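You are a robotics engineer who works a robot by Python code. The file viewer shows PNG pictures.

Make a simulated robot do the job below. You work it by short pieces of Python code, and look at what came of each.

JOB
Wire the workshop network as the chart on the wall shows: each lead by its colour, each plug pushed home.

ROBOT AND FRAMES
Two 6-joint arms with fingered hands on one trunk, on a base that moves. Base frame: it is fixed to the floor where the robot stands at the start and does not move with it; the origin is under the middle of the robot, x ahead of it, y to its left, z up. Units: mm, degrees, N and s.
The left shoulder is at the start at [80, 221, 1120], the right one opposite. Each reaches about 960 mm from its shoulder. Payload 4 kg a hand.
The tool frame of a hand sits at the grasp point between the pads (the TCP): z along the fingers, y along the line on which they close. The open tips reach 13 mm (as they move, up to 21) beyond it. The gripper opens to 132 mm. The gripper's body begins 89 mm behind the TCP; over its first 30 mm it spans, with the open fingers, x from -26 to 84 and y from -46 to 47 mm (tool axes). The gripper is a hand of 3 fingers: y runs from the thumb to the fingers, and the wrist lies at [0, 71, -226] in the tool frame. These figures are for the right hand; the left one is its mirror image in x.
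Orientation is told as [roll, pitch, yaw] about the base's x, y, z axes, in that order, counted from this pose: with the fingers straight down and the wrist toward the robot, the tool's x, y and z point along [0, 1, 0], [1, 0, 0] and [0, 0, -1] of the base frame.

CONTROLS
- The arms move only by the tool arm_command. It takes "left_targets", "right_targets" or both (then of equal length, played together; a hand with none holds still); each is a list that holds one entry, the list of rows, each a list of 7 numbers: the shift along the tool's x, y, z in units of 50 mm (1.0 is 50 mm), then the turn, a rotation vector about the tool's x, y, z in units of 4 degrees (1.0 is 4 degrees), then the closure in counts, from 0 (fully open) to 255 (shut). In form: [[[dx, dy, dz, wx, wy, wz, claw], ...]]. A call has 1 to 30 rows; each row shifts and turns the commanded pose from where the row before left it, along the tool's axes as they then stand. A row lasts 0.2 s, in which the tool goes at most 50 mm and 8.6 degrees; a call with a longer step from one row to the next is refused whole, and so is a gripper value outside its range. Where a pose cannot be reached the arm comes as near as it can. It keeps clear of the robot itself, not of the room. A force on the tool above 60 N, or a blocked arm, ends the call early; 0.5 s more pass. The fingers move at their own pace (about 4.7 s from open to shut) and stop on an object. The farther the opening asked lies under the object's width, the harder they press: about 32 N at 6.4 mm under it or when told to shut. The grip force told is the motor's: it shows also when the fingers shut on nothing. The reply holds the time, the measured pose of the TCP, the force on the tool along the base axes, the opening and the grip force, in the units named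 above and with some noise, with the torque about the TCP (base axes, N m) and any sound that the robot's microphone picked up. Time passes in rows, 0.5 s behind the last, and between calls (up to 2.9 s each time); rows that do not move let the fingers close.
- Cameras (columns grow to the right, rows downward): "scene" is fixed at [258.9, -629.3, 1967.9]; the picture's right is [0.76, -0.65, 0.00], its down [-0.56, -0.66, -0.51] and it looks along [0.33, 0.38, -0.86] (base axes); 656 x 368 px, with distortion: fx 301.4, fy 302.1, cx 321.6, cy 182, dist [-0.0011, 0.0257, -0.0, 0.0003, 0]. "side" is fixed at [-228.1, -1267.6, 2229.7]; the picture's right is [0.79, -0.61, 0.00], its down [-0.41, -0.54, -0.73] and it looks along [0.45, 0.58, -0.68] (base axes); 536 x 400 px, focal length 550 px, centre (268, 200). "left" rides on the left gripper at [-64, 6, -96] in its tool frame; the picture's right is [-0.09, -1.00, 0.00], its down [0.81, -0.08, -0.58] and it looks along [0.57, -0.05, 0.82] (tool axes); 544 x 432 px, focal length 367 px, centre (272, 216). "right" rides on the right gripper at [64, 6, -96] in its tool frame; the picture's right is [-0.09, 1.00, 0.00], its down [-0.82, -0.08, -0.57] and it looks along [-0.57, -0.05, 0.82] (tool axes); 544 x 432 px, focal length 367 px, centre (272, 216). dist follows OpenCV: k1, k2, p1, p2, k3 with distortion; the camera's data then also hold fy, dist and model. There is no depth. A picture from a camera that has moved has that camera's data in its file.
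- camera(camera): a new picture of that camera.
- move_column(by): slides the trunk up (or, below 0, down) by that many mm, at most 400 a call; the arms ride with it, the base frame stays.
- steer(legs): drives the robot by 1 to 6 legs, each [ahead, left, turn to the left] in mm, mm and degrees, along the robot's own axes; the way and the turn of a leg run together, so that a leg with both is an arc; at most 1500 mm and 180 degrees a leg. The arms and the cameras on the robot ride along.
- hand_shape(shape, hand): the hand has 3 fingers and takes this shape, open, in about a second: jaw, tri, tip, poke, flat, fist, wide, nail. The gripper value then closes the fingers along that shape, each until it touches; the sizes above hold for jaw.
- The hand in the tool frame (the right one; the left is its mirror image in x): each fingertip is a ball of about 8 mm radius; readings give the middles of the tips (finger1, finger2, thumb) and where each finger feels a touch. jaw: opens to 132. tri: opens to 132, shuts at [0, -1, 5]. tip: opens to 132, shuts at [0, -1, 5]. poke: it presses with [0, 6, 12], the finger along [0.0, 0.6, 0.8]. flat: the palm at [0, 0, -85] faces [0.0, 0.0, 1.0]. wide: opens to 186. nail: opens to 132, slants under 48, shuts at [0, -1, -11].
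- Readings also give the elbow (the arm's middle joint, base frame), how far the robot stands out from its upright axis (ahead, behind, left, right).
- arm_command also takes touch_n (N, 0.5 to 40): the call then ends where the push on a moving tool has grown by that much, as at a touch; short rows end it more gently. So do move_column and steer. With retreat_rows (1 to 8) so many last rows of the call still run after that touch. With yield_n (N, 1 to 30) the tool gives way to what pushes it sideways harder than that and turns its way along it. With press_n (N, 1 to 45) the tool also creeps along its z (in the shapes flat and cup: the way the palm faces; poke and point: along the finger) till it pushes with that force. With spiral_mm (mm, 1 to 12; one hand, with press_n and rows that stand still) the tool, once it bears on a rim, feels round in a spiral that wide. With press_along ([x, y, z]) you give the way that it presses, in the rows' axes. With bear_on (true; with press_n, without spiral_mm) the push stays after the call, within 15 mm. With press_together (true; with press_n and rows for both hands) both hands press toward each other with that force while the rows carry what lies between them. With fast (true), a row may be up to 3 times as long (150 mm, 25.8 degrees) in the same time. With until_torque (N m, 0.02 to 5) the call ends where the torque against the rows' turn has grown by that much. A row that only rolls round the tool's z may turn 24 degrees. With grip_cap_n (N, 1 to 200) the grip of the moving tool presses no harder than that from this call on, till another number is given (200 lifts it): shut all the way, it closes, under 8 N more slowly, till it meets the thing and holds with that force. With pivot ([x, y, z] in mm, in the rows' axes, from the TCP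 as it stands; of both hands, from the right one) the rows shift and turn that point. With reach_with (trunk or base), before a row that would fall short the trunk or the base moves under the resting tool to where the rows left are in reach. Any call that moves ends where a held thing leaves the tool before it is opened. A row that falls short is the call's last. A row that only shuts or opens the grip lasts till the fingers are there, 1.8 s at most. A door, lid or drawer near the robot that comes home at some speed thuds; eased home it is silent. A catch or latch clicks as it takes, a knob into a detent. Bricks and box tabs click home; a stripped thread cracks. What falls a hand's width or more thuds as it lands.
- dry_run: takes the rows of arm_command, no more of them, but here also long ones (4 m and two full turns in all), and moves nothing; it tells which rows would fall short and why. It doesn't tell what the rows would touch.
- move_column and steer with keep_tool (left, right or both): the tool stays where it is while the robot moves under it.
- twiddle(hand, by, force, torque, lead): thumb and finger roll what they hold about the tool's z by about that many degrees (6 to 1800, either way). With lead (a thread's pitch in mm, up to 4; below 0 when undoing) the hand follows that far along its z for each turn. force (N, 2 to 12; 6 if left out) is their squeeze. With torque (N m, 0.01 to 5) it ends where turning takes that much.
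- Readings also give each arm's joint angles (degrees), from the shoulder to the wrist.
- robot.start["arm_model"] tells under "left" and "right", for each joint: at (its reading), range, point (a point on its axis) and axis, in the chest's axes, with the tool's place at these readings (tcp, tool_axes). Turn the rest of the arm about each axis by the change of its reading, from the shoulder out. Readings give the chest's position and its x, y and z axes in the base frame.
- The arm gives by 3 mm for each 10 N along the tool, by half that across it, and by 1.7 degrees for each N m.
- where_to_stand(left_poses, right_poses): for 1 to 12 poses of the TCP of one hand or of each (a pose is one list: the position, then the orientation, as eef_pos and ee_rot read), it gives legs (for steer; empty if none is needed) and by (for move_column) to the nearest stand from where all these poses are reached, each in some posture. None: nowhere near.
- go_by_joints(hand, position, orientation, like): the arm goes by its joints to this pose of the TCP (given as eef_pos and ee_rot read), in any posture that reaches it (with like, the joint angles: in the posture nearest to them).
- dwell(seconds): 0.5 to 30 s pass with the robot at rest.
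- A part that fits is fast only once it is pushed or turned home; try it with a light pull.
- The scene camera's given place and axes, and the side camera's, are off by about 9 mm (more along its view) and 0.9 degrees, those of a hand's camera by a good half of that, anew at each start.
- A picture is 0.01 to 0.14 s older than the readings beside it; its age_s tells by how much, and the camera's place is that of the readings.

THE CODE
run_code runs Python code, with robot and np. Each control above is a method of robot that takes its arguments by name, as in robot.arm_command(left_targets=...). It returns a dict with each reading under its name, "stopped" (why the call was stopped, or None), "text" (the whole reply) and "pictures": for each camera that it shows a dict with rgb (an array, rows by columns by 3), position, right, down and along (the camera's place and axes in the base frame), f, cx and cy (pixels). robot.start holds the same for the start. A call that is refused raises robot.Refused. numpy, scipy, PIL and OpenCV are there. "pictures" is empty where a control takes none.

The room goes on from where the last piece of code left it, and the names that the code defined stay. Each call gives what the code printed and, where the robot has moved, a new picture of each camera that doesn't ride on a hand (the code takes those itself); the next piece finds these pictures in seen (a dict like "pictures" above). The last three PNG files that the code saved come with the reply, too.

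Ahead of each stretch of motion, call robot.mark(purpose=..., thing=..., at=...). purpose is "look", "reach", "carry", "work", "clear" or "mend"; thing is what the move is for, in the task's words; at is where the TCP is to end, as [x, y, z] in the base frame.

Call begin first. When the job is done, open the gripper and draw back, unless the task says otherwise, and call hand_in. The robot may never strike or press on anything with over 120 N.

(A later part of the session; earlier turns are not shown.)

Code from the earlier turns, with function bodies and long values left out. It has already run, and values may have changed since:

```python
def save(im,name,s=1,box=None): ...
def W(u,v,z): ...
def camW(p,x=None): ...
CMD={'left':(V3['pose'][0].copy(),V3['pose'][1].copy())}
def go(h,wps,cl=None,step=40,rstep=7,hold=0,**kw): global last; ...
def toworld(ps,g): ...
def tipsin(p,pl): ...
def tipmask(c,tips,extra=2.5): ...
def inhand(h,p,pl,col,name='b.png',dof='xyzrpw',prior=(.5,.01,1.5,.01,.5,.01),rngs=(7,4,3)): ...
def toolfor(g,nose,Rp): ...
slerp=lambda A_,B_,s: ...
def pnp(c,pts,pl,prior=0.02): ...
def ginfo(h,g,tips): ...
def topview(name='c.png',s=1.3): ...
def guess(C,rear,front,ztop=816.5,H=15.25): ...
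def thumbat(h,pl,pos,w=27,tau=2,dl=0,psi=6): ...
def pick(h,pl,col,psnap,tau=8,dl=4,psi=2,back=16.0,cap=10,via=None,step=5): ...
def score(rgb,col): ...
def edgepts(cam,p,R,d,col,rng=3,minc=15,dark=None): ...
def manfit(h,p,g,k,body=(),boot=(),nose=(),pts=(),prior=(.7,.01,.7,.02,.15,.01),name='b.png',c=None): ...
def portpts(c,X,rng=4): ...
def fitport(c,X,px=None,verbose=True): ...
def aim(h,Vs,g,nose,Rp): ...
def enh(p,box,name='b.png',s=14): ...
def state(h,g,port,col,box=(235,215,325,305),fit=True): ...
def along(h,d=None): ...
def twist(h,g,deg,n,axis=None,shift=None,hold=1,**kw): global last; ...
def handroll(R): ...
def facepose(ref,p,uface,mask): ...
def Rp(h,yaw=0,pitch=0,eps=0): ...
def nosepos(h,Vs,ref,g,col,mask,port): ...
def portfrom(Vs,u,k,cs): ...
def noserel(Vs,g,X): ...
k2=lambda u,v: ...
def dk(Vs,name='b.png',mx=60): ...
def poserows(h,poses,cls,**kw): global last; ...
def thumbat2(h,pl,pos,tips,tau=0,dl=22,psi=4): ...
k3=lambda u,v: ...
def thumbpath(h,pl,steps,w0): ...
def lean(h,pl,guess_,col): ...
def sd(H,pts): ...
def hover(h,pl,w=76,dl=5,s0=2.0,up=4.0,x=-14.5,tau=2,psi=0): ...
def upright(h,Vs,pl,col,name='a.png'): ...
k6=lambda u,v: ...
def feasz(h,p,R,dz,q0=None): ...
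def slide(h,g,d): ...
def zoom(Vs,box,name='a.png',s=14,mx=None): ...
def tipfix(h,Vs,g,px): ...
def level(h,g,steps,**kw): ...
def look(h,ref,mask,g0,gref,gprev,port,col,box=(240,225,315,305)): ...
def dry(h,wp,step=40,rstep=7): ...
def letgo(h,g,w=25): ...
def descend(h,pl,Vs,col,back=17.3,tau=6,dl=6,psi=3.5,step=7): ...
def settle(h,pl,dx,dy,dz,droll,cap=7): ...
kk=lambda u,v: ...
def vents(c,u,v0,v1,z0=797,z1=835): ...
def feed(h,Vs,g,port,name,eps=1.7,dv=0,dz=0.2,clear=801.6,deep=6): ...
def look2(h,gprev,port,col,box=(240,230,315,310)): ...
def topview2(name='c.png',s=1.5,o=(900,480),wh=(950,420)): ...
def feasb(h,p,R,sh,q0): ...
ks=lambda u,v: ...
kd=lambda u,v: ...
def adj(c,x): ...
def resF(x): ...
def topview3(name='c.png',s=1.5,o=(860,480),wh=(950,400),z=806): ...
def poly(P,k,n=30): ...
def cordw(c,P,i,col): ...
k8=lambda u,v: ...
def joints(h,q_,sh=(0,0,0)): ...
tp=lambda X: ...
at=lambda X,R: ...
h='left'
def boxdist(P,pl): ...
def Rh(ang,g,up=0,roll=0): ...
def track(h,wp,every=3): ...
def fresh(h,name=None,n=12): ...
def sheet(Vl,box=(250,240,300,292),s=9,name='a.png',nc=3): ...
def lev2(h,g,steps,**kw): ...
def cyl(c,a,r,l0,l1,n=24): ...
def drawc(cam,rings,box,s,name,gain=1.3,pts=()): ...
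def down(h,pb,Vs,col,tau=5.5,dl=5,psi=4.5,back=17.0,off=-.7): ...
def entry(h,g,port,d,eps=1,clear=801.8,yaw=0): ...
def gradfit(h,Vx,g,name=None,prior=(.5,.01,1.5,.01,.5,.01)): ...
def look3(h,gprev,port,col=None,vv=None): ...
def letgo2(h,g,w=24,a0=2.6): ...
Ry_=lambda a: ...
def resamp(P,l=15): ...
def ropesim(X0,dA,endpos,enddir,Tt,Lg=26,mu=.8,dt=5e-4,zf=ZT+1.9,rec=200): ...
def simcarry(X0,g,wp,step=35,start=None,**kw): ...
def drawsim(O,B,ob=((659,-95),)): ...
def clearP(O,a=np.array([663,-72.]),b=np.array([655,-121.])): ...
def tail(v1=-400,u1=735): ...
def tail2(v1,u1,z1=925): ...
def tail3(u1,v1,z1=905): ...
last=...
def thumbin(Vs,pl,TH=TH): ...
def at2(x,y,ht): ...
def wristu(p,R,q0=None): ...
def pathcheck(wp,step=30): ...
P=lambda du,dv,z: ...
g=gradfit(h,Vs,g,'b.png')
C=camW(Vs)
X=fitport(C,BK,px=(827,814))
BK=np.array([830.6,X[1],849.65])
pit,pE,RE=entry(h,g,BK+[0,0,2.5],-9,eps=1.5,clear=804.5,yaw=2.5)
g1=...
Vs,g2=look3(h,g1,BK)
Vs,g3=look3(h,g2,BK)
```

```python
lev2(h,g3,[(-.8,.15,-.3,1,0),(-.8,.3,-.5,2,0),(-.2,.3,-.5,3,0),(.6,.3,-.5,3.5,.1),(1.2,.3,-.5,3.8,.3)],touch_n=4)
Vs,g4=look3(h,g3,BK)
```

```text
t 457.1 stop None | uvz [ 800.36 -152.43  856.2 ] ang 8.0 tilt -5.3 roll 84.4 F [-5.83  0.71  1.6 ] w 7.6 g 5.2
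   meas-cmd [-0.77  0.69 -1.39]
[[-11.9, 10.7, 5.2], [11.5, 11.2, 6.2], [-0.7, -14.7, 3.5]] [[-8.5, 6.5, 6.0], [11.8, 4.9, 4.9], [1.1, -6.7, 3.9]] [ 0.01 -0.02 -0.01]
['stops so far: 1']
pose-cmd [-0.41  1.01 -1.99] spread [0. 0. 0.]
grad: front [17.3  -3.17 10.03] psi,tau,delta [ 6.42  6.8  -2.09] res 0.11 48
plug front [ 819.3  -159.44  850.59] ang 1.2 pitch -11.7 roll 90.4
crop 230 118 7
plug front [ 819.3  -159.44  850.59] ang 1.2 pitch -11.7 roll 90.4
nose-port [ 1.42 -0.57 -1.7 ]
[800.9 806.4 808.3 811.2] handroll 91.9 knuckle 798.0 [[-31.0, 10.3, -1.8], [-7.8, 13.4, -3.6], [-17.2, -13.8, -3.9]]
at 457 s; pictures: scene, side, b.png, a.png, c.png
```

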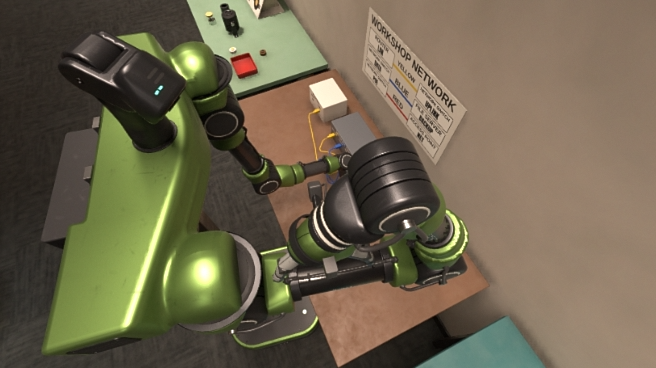

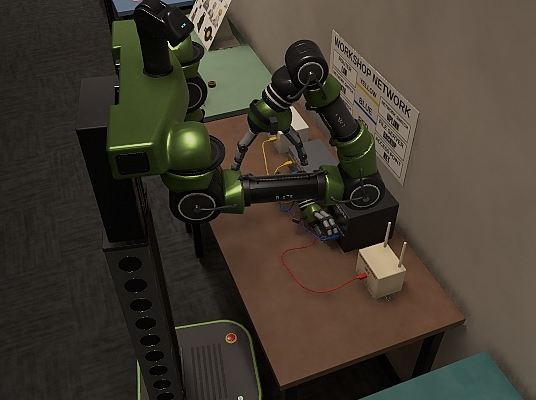

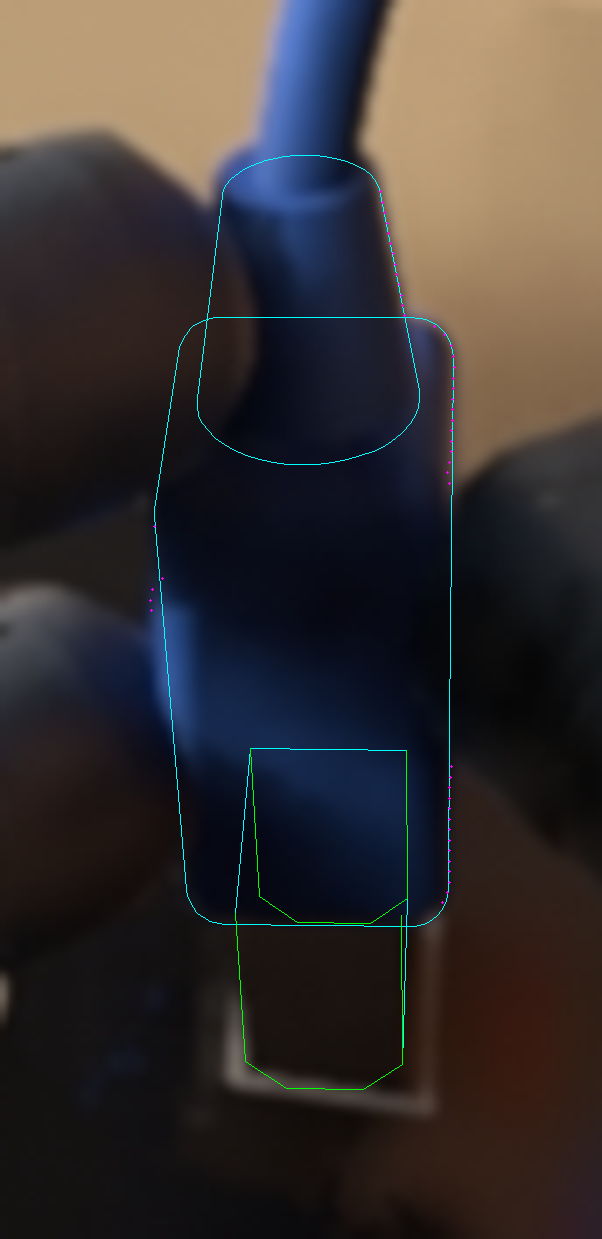

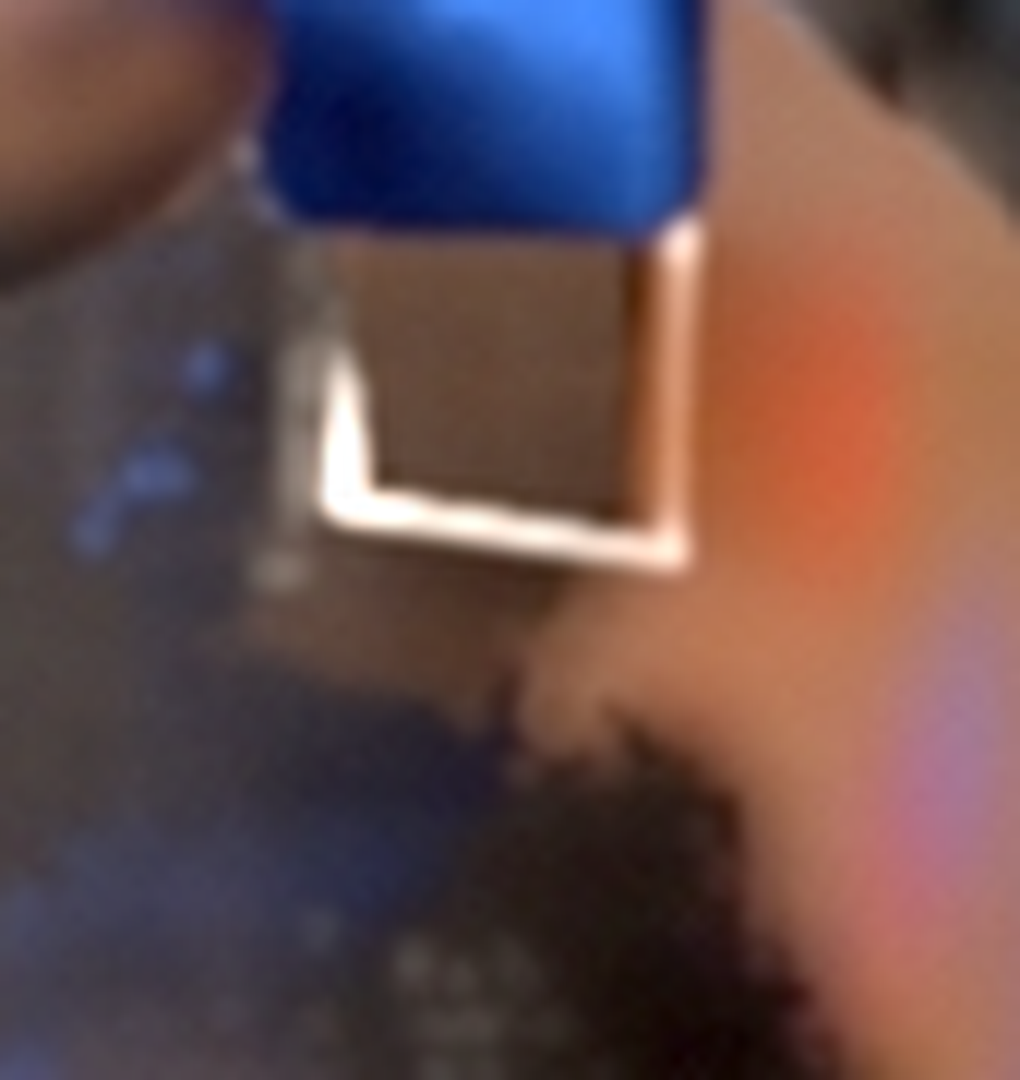

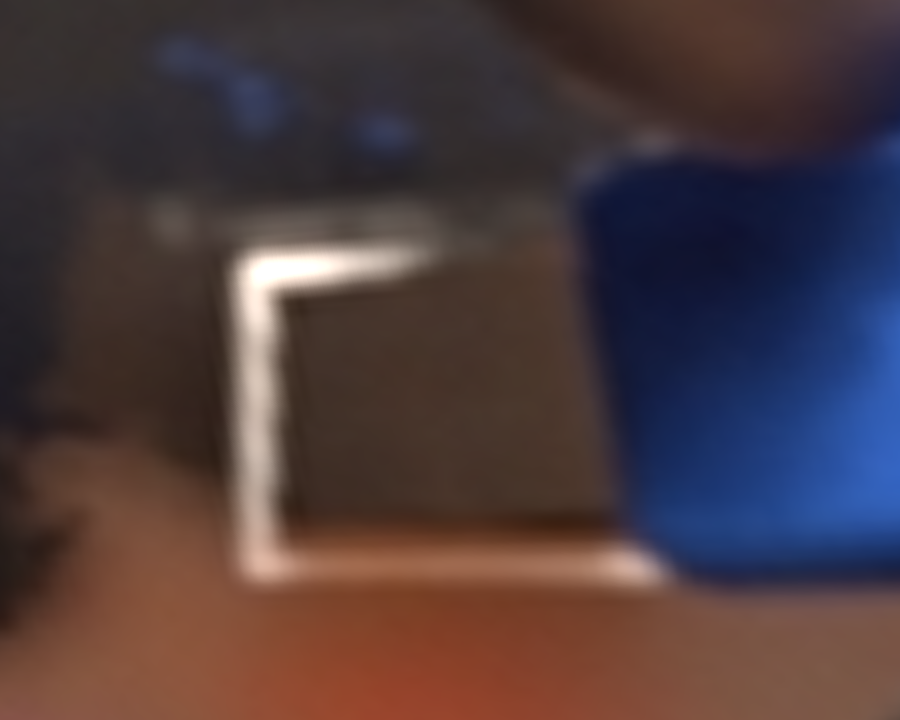

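```python
lev2(h,g4,[(0.8*i-1.4,0.1*min(i,5),0,0.75*min(i,7),0.62*min(i,7)) for i in range(1,10)],touch_n=7,grip_cap_n=11)
Vs,g5=look3(h,g4,BK)
```

```text
t 459.4 stop stopped in row 9 (left hand): the force on the tool changed by as much as was asked; the commanded pose now lies on the row's line, as far along as the tool got | uvz [ 800.92 -151.85  854.2 ] ang 7.2 tilt 0.0 roll 88.3 F [-5.7  -0.08  0.2 ] w 7.4 g 11.0
   meas-cmd [-4.99  0.56 -0.95]
[[-12.4, 9.8, 4.9], [11.5, 11.2, 6.2], [-0.6, -13.5, 3.7]] [[-7.6, 5.4, 5.8], [10.6, 4.9, 5.2], [1.0, -6.5, 4.4]] [-0.02 -0.02  0.  ]
['stops so far: 1', "stopped in row 9 (left hand): the force on the tool changed by as much as was asked; the commanded pose now lies on the row's line, as far along as the tool got"]
pose-cmd [ 0.95  0.03 -0.22] spread [0. 0. 0.]
grad: front [17.1  -3.16  9.99] psi,tau,delta [ 6.62  6.68 -1.48] res 0.13 62
plug front [ 821.06 -159.4   850.3 ] ang 1.1 pitch -7.0 roll 86.8
crop 230 117 7
plug front [ 821.06 -159.4   850.3 ] ang 1.1 pitch -7.0 roll 86.8
nose-port [ 3.36 -0.54 -0.94]
[802.1 804.5 813.1] handroll 88.3 knuckle 799.2 [[-31.2, 9.3, -2.0], [-7.7, 13.5, -3.5], [-16.9, -12.5, -3.9]]
at 459 s; pictures: scene, side, b.png, a.png, c.png
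```

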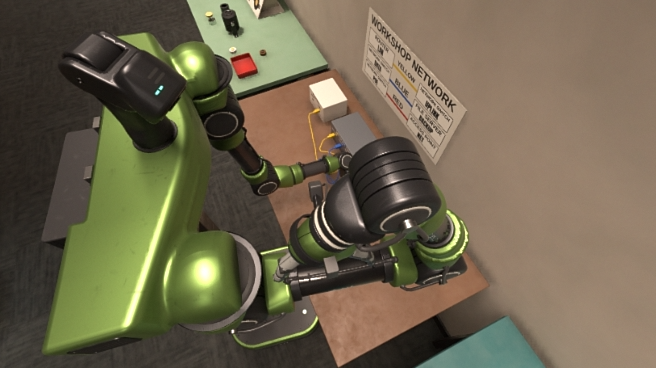

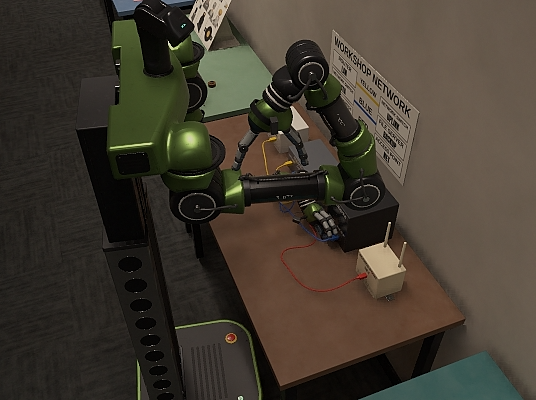

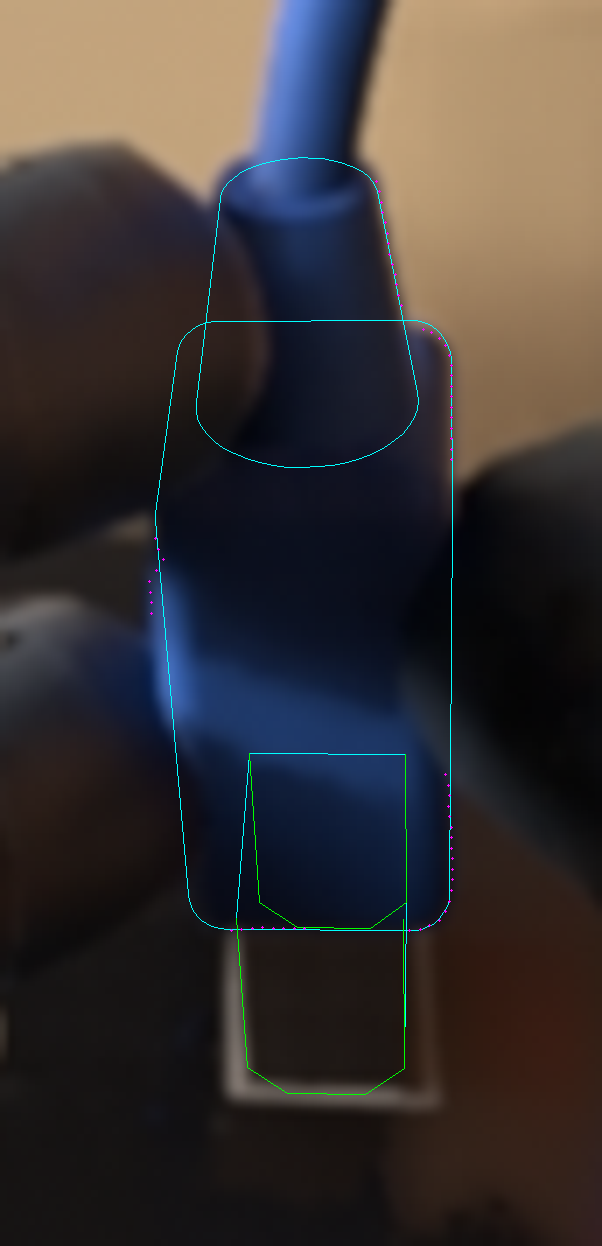

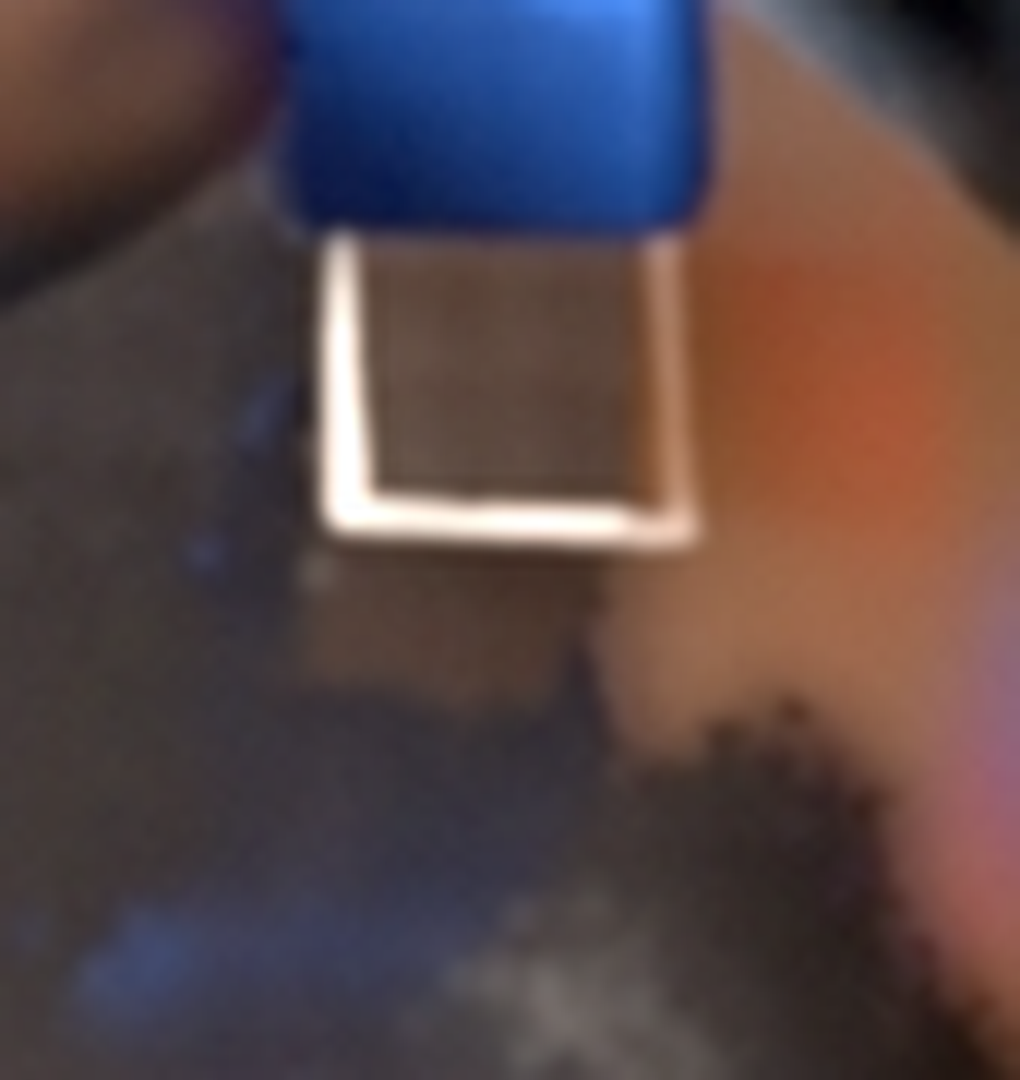

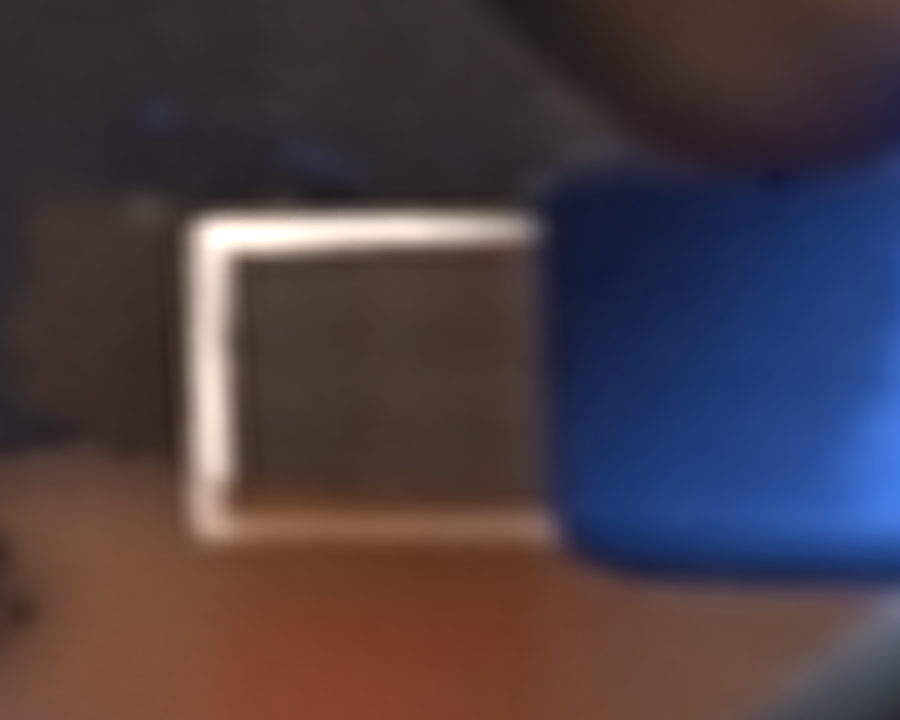

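```python
lev2(h,g5,[(-1.5,0,0,-1.8,-.4),(-2,0,0,-3.6,-1.3),(-2,0,-.1,-5,-2.3),(-2,0,-.2,-5.5,-3.0),(-1,0,-.3,-5.5,-3.0),(0,0,-.3,-5.5,-3.0),(.8,0,-.3,-5.5,-3.0)],grip_cap_n=8)
Vs,g6=look3(h,g5,BK)
```

```text
t 461.1 stop None | uvz [ 800.28 -152.14  856.1 ] ang 7.9 tilt -5.2 roll 84.8 F [-6.7   0.15  1.  ] w 7.7 g 7.6
   meas-cmd [-2.94  0.64  0.57]
[[-11.7, 11.4, 4.2], [11.5, 11.2, 6.2], [-0.6, -13.5, 3.7]] [[-8.3, 7.3, 6.5], [11.3, 4.9, 5.0], [1.9, -7.6, 4.3]] [-0.02 -0.07 -0.04]
['stops so far: 1']
pose-cmd [-2.97  1.65  1.07] spread [0. 0. 0.]
grad: front [16.9  -2.99  9.87] psi,tau,delta [ 6.62  6.6  -2.78] res 0.13 52
plug front [ 817.99 -157.58  852.66] ang 1.6 pitch -12.1 roll 88.2
crop 228 116 7
plug front [ 817.99 -157.58  852.66] ang 1.6 pitch -12.1 roll 88.2
nose-port [0.1  1.39 0.28]
[808.2 810.  812.5] handroll 90.4 knuckle 801.2 [[-30.6, 10.6, -3.0], [-7.4, 13.2, -3.7], [-16.7, -12.8, -3.6]]
at 461 s; pictures: scene, side, b.png, a.png, c.png
```

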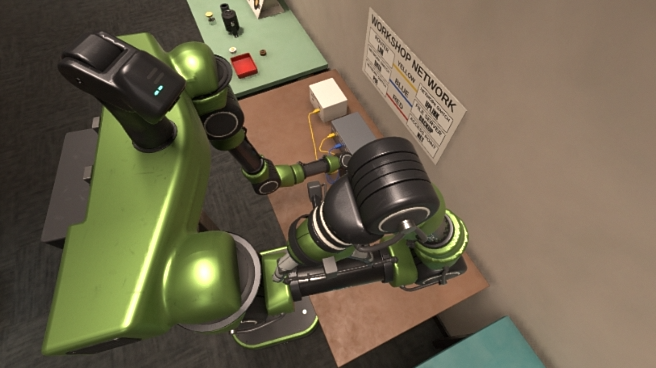

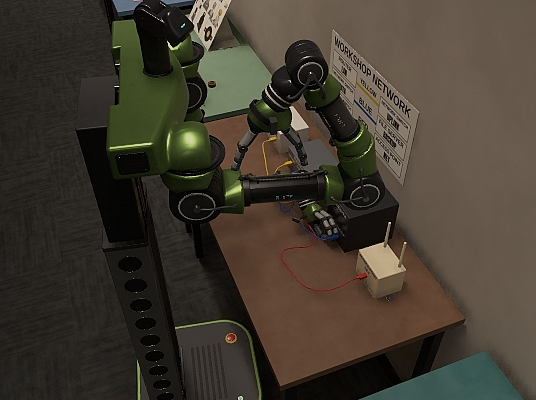

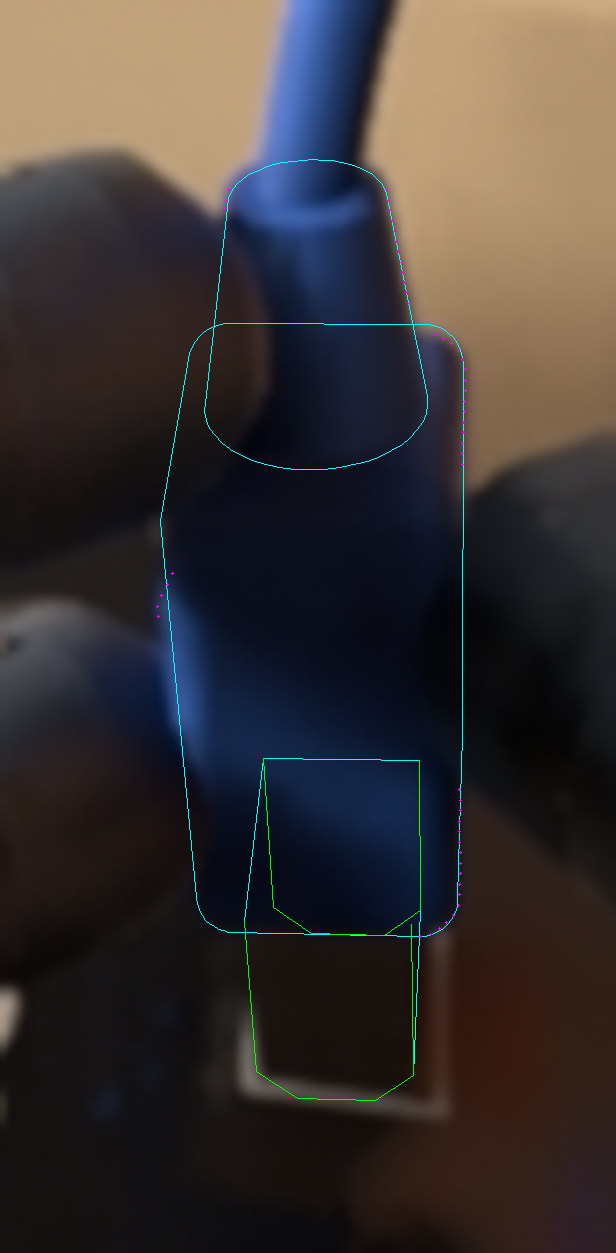

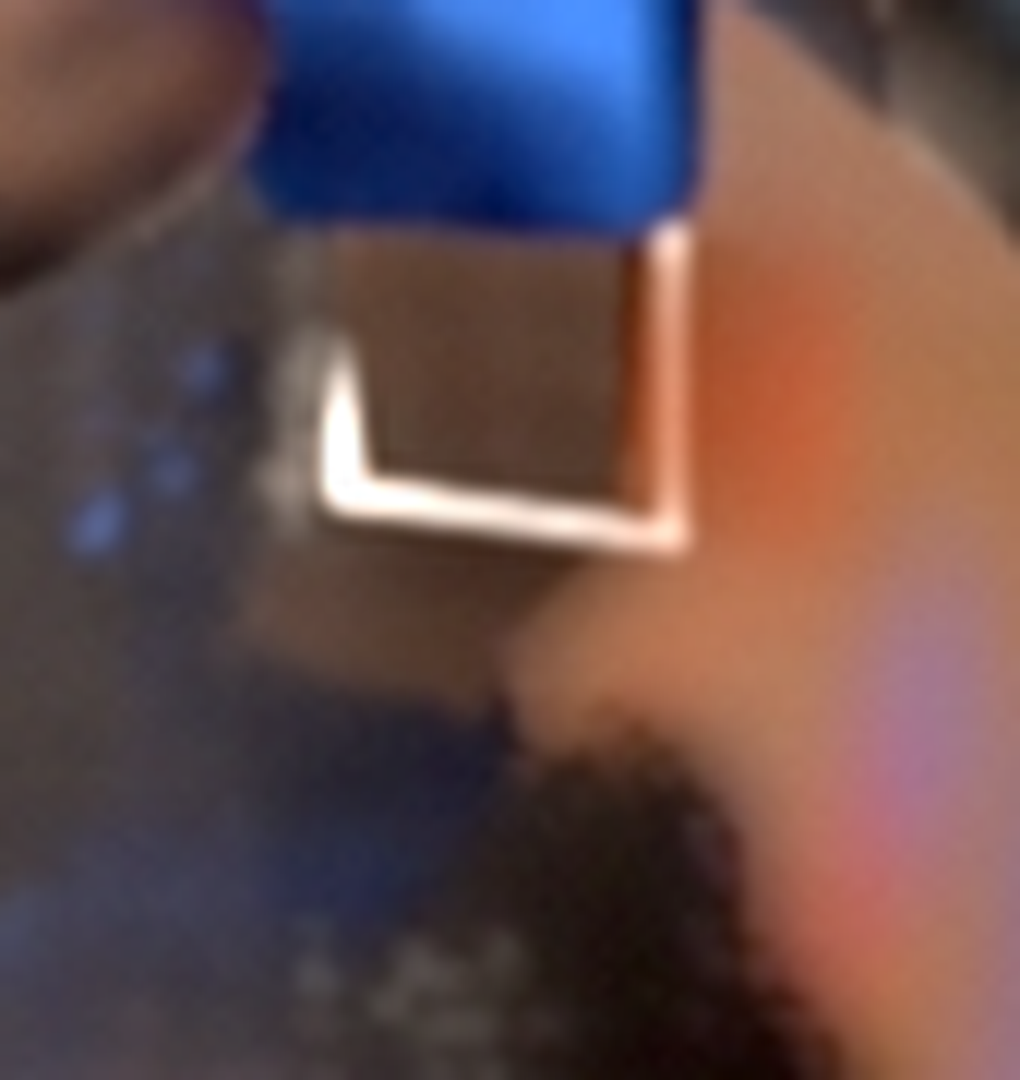

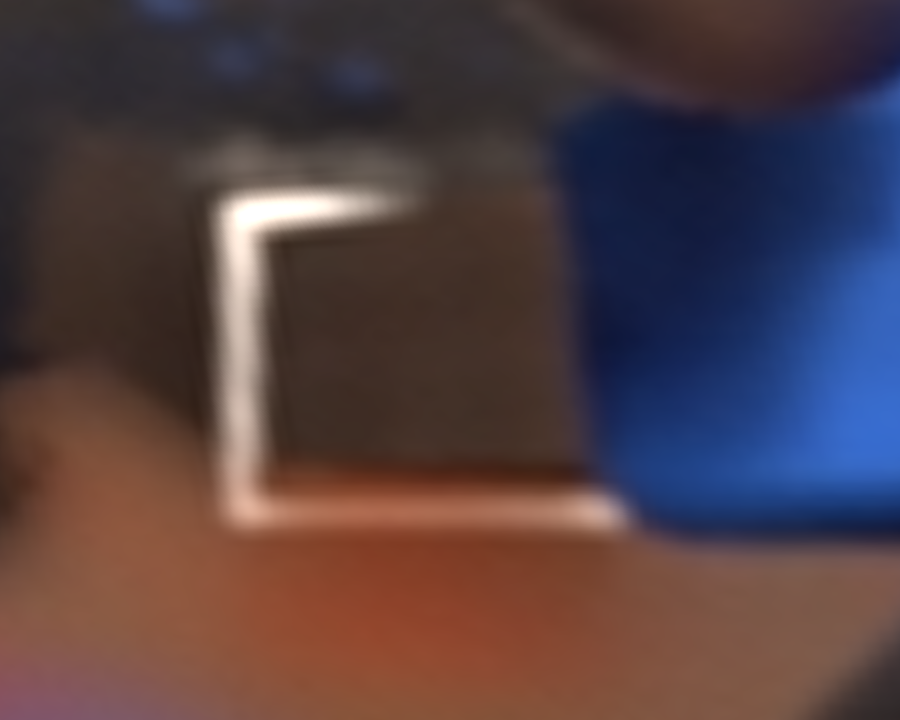

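```python
lev2(h,g6,[(-2.5,0,0,-.8,0),(-4.2,0,-.2,-1.8,-.8),(-4.6,0,-.5,-2.5,-1.6)],grip_cap_n=8)
Vs,g7=look3(h,g6,BK);Vq=Vs
```

```text
t 462.2 stop None | uvz [ 799.89 -152.25  858.3 ] ang 8.1 tilt -7.7 roll 82.2 F [-0.34 -0.62 -0.3 ] w 9.1 g 5.1
   meas-cmd [1.33 0.32 1.43]
[[-11.7, 11.4, 4.2], [12.6, 11.4, 5.2], [-0.6, -13.8, 4.2]] [[-9.4, 6.0, 6.1], [11.5, 5.0, 4.8], [1.0, -6.8, 4.5]] [-0.01  0.03 -0.04]
['stops so far: 1']
pose-cmd [1.62 1.13 1.12] spread [0. 0. 0.]
grad: front [17.31 -3.43  9.83] psi,tau,delta [ 7.1   6.39 -3.06] res 0.16 71
plug front [ 818.48 -157.98  852.22] ang 2.0 pitch -14.9 roll 89.3
crop 229 118 7
plug front [ 818.48 -157.98  852.22] ang 2.0 pitch -14.9 roll 89.3
nose-port [ 0.43  1.08 -0.76]
[801.9 807.9 812.9] handroll 91.5 knuckle 801.2 [[-31.1, 10.7, -3.1], [-7.0, 13.8, -4.9], [-16.9, -12.8, -3.0]]
at 462 s; pictures: scene, side, b.png, a.png, c.png
```

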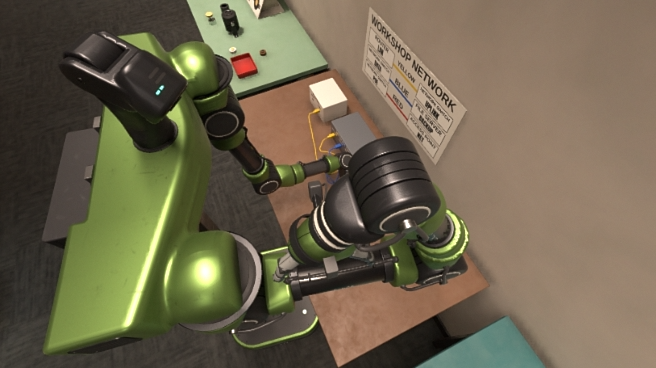

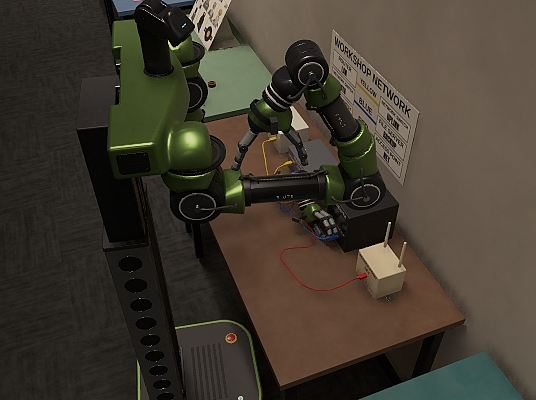

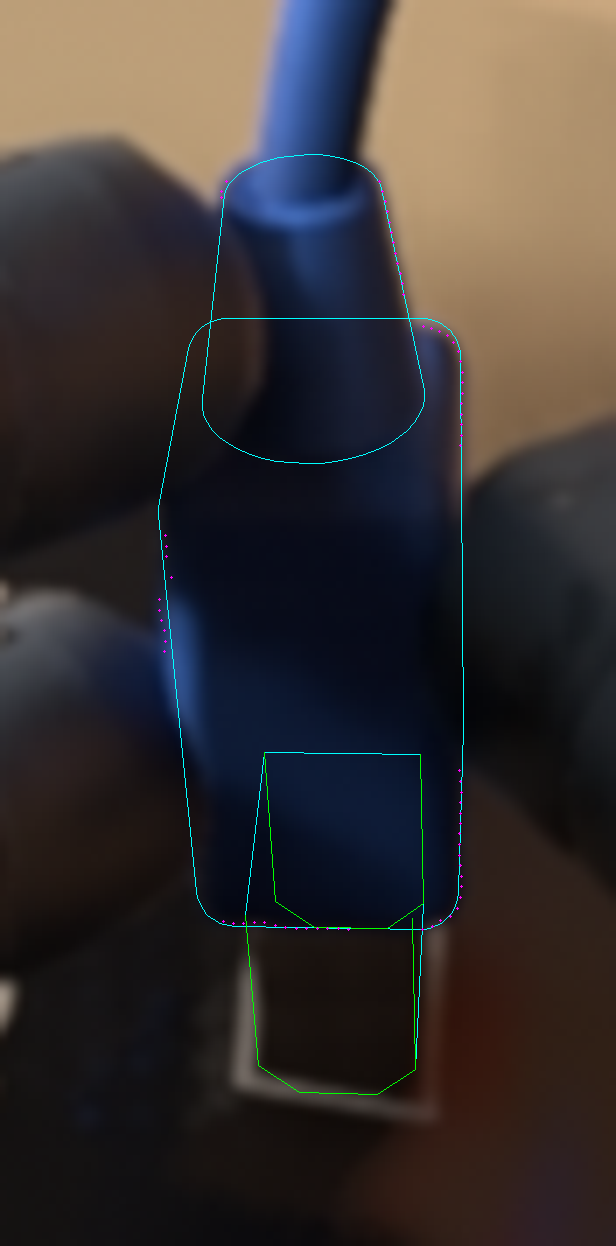

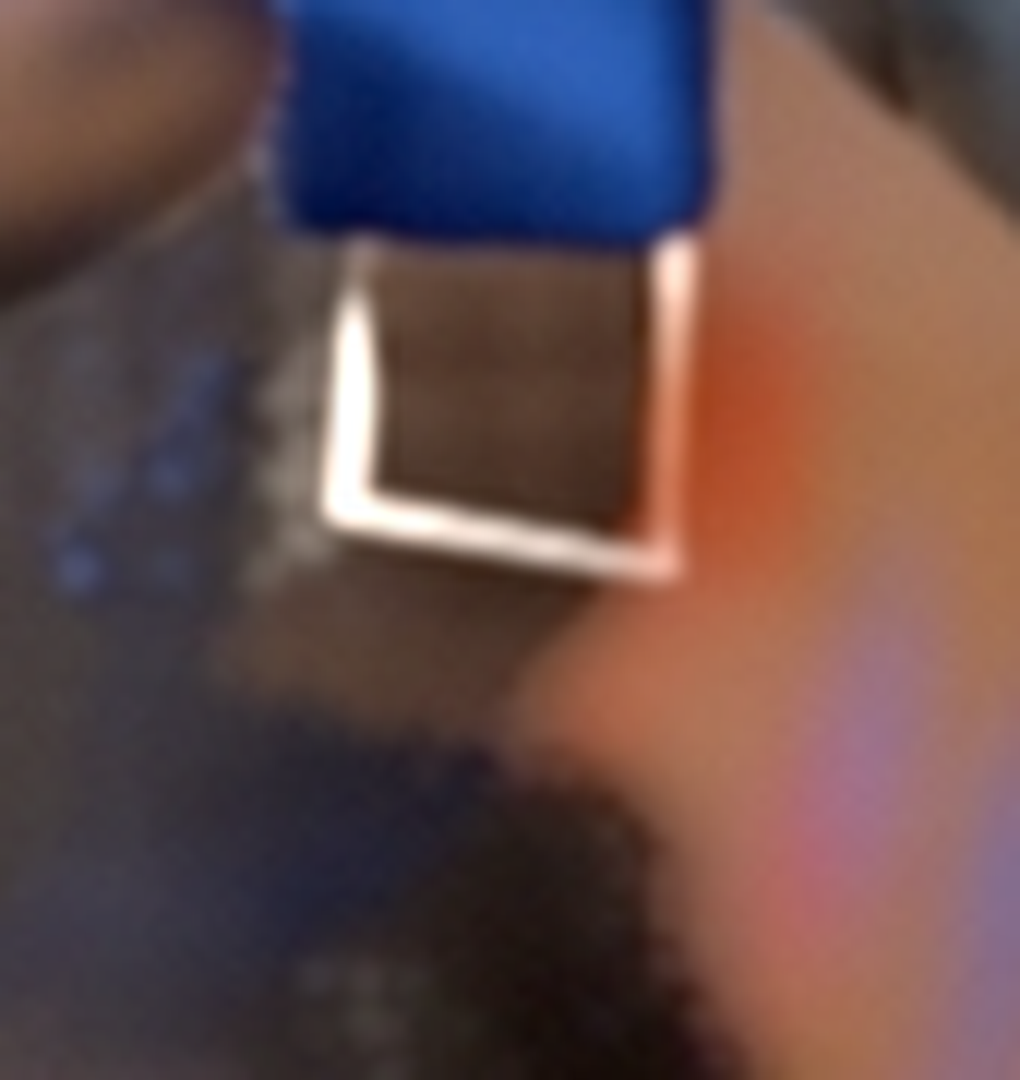

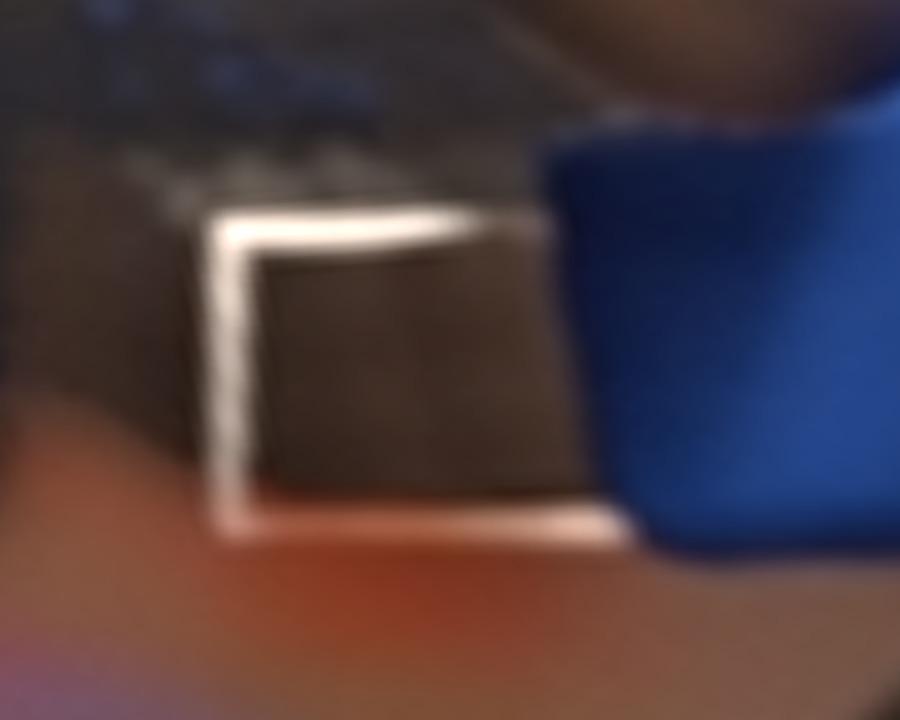

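```python
lev2(h,g7,[(0,.35,-.2,-.3,-.5)]+[(1.1*i,.35,-.2-.06*i,-.3,-.6) for i in range(1,9)],touch_n=11,grip_cap_n=12)
Vs,g8=look3(h,g7,BK)
```

```text
t 464.4 stop None | uvz [ 804.97 -151.82  858.1 ] ang 8.1 tilt -8.2 roll 81.5 F [-7.83  0.45  1.3 ] w 7.6 g 12.4
   meas-cmd [-2.48  0.71  1.03]
[[-11.7, 11.4, 4.2], [12.1, 10.9, 5.9], [0.0, -13.1, 3.6]] [[-7.8, 7.5, 5.8], [11.4, 5.8, 5.2], [0.5, -5.8, 4.2]] [-0.03 -0.08 -0.08]
['stops so far: 1']
pose-cmd [-2.26  1.84 -0.1 ] spread [0. 0. 0.]
grad: front [16.87 -2.61  9.98] psi,tau,delta [ 5.78  6.3  -2.83] res 0.14 57
plug front [ 823.08 -157.17  851.23] ang 1.9 pitch -14.1 roll 90.4
crop 228 116 7
plug front [ 823.08 -157.17  851.23] ang 1.9 pitch -14.1 roll 90.4
nose-port [ 5.08  1.86 -1.57]
[803.3 812.1] handroll 92.3 knuckle 798.9 [[-30.3, 10.7, -3.3], [-6.6, 12.7, -4.2], [-16.2, -12.5, -4.0]]
at 464 s; pictures: scene, side, b.png, a.png, c.png
```

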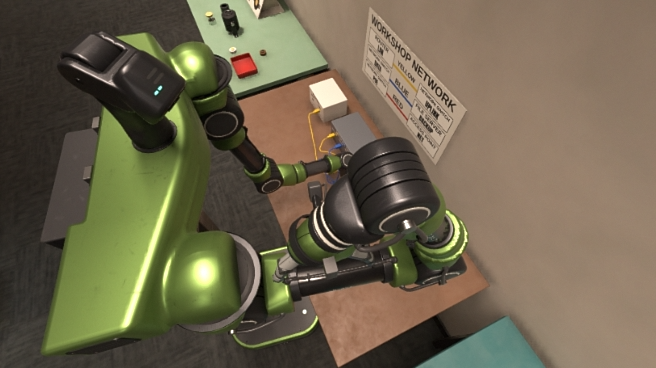

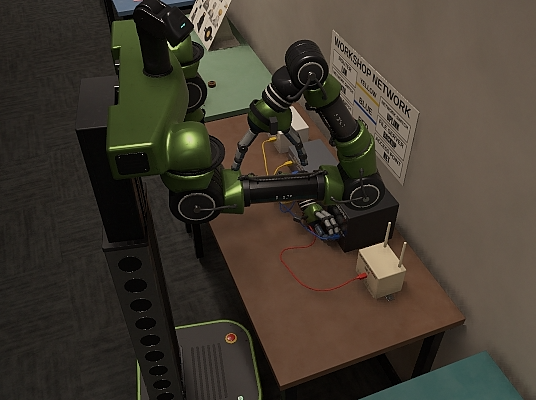

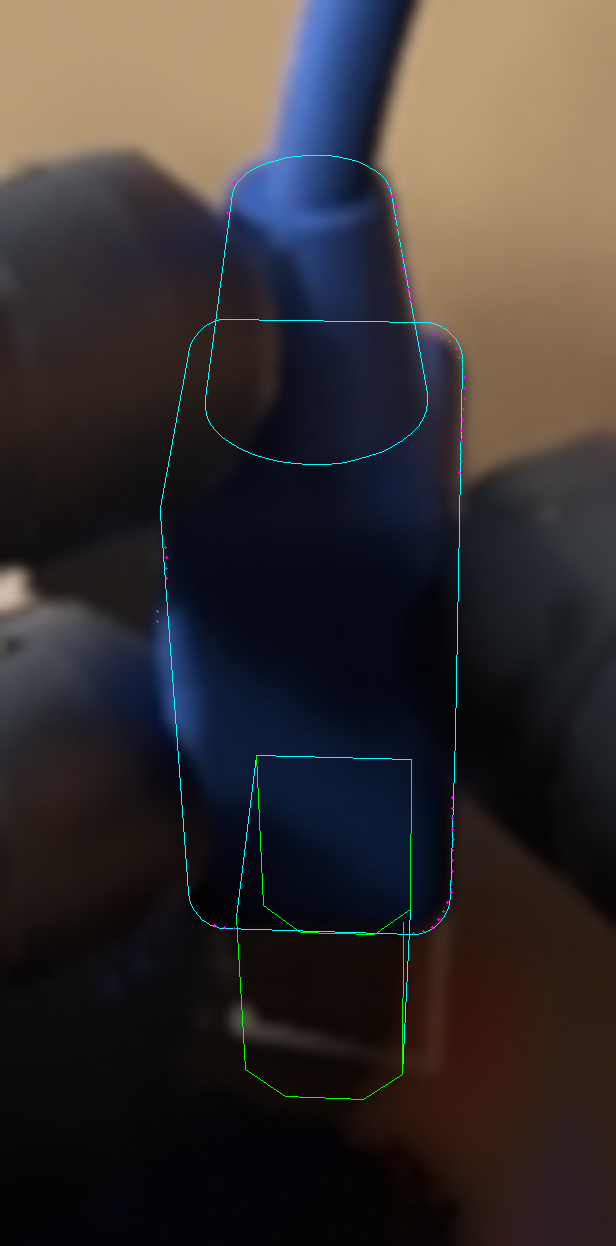

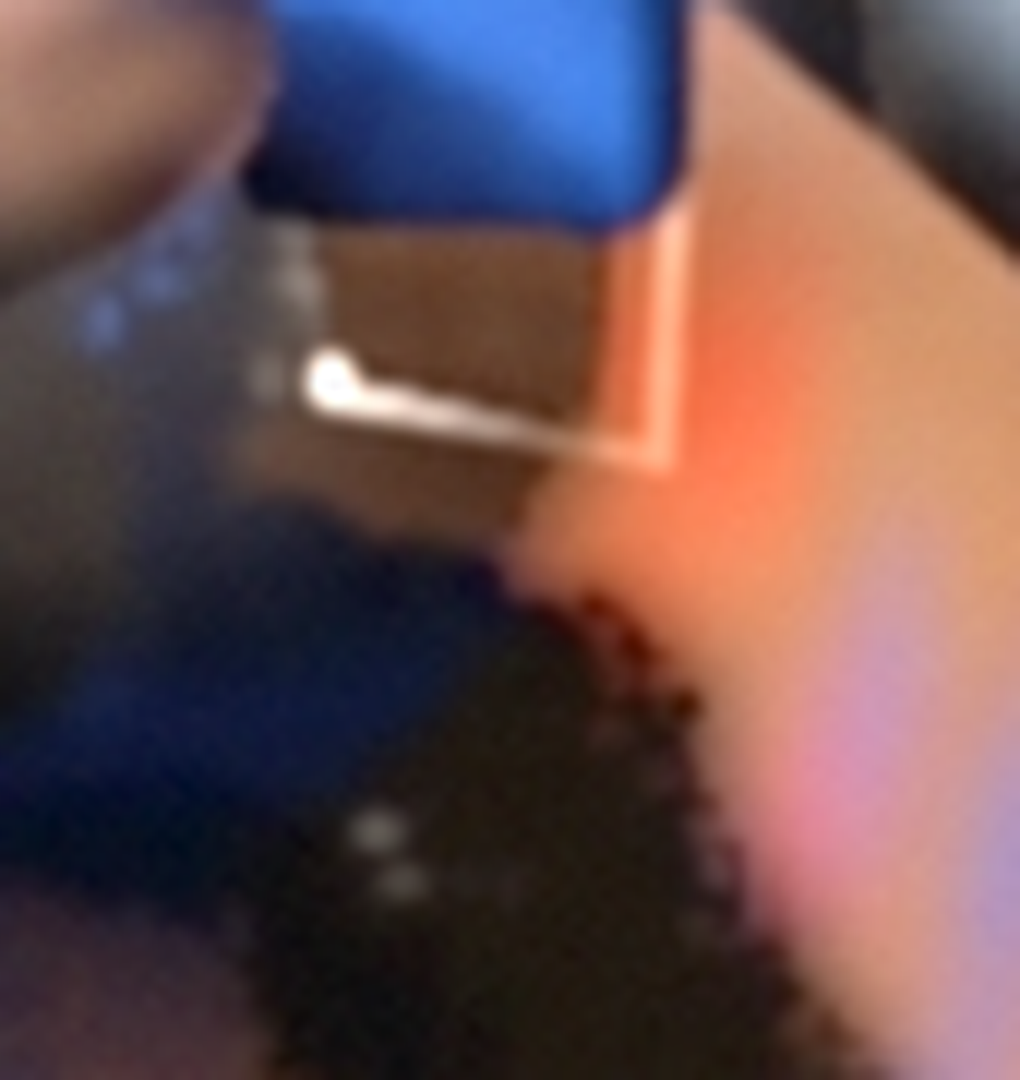

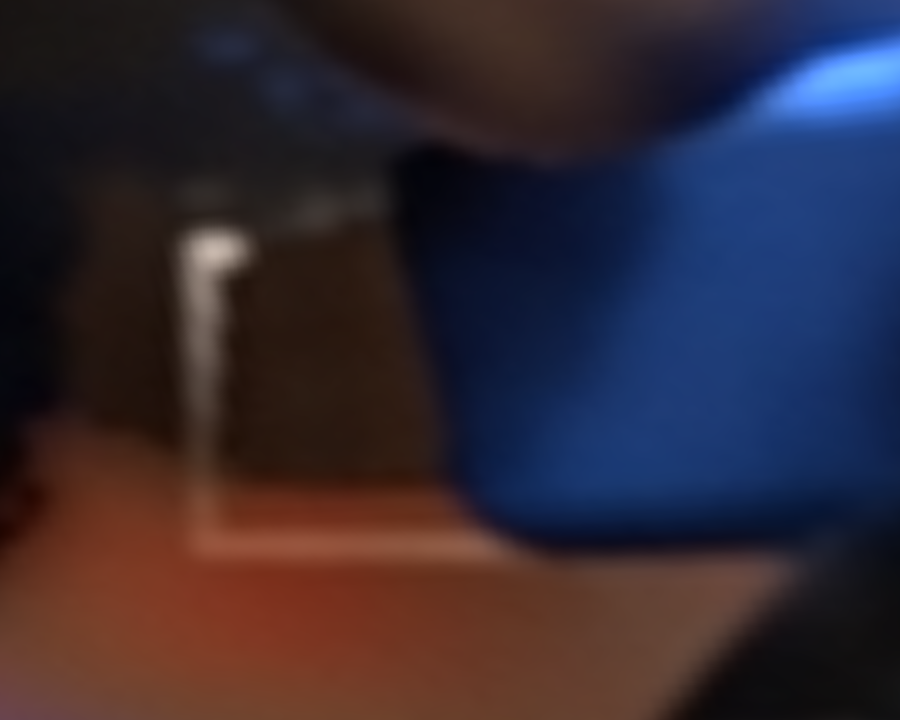

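```python
lev2(h,g8,[(-2+0.035*i*i,0,0.03*i,1.3*i,0.92*i) for i in range(1,9)],touch_n=5,grip_cap_n=5)
Vs,g9=look3(h,g8,BK)
```

```text
t 466.4 stop None | uvz [ 804.89 -152.26  852.8 ] ang 7.5 tilt 2.4 roll 85.5 F [-7.49  0.34  1.9 ] w 7.3 g 5.5
   meas-cmd [-2.21 -0.12  1.21]
[[-11.7, 11.4, 4.2], [12.1, 10.9, 5.9], [-0.1, -14.0, 3.4]] [[-8.3, 6.9, 6.0], [11.1, 4.6, 5.6], [0.8, -7.0, 3.9]] [-0.03  0.02 -0.07]
['stops so far: 1']
pose-cmd [-2.22  0.53  1.63] spread [0. 0. 0.]
grad: front [16.32 -2.62 10.07] psi,tau,delta [6.06 6.2  3.51] res 0.14 61
plug front [ 822.45 -158.63  851.05] ang 1.3 pitch -3.8 roll 89.6
crop 231 114 7
plug front [ 822.45 -158.63  851.05] ang 1.3 pitch -3.8 roll 89.6
nose-port [4.82 0.27 0.54]
[802.9 813.6] handroll 86.3 knuckle 800.6 [[-29.8, 11.3, -2.0], [-6.0, 13.2, -2.9], [-15.9, -12.7, -5.5]]
at 466 s; pictures: scene, side, b.png, a.png, c.png
```

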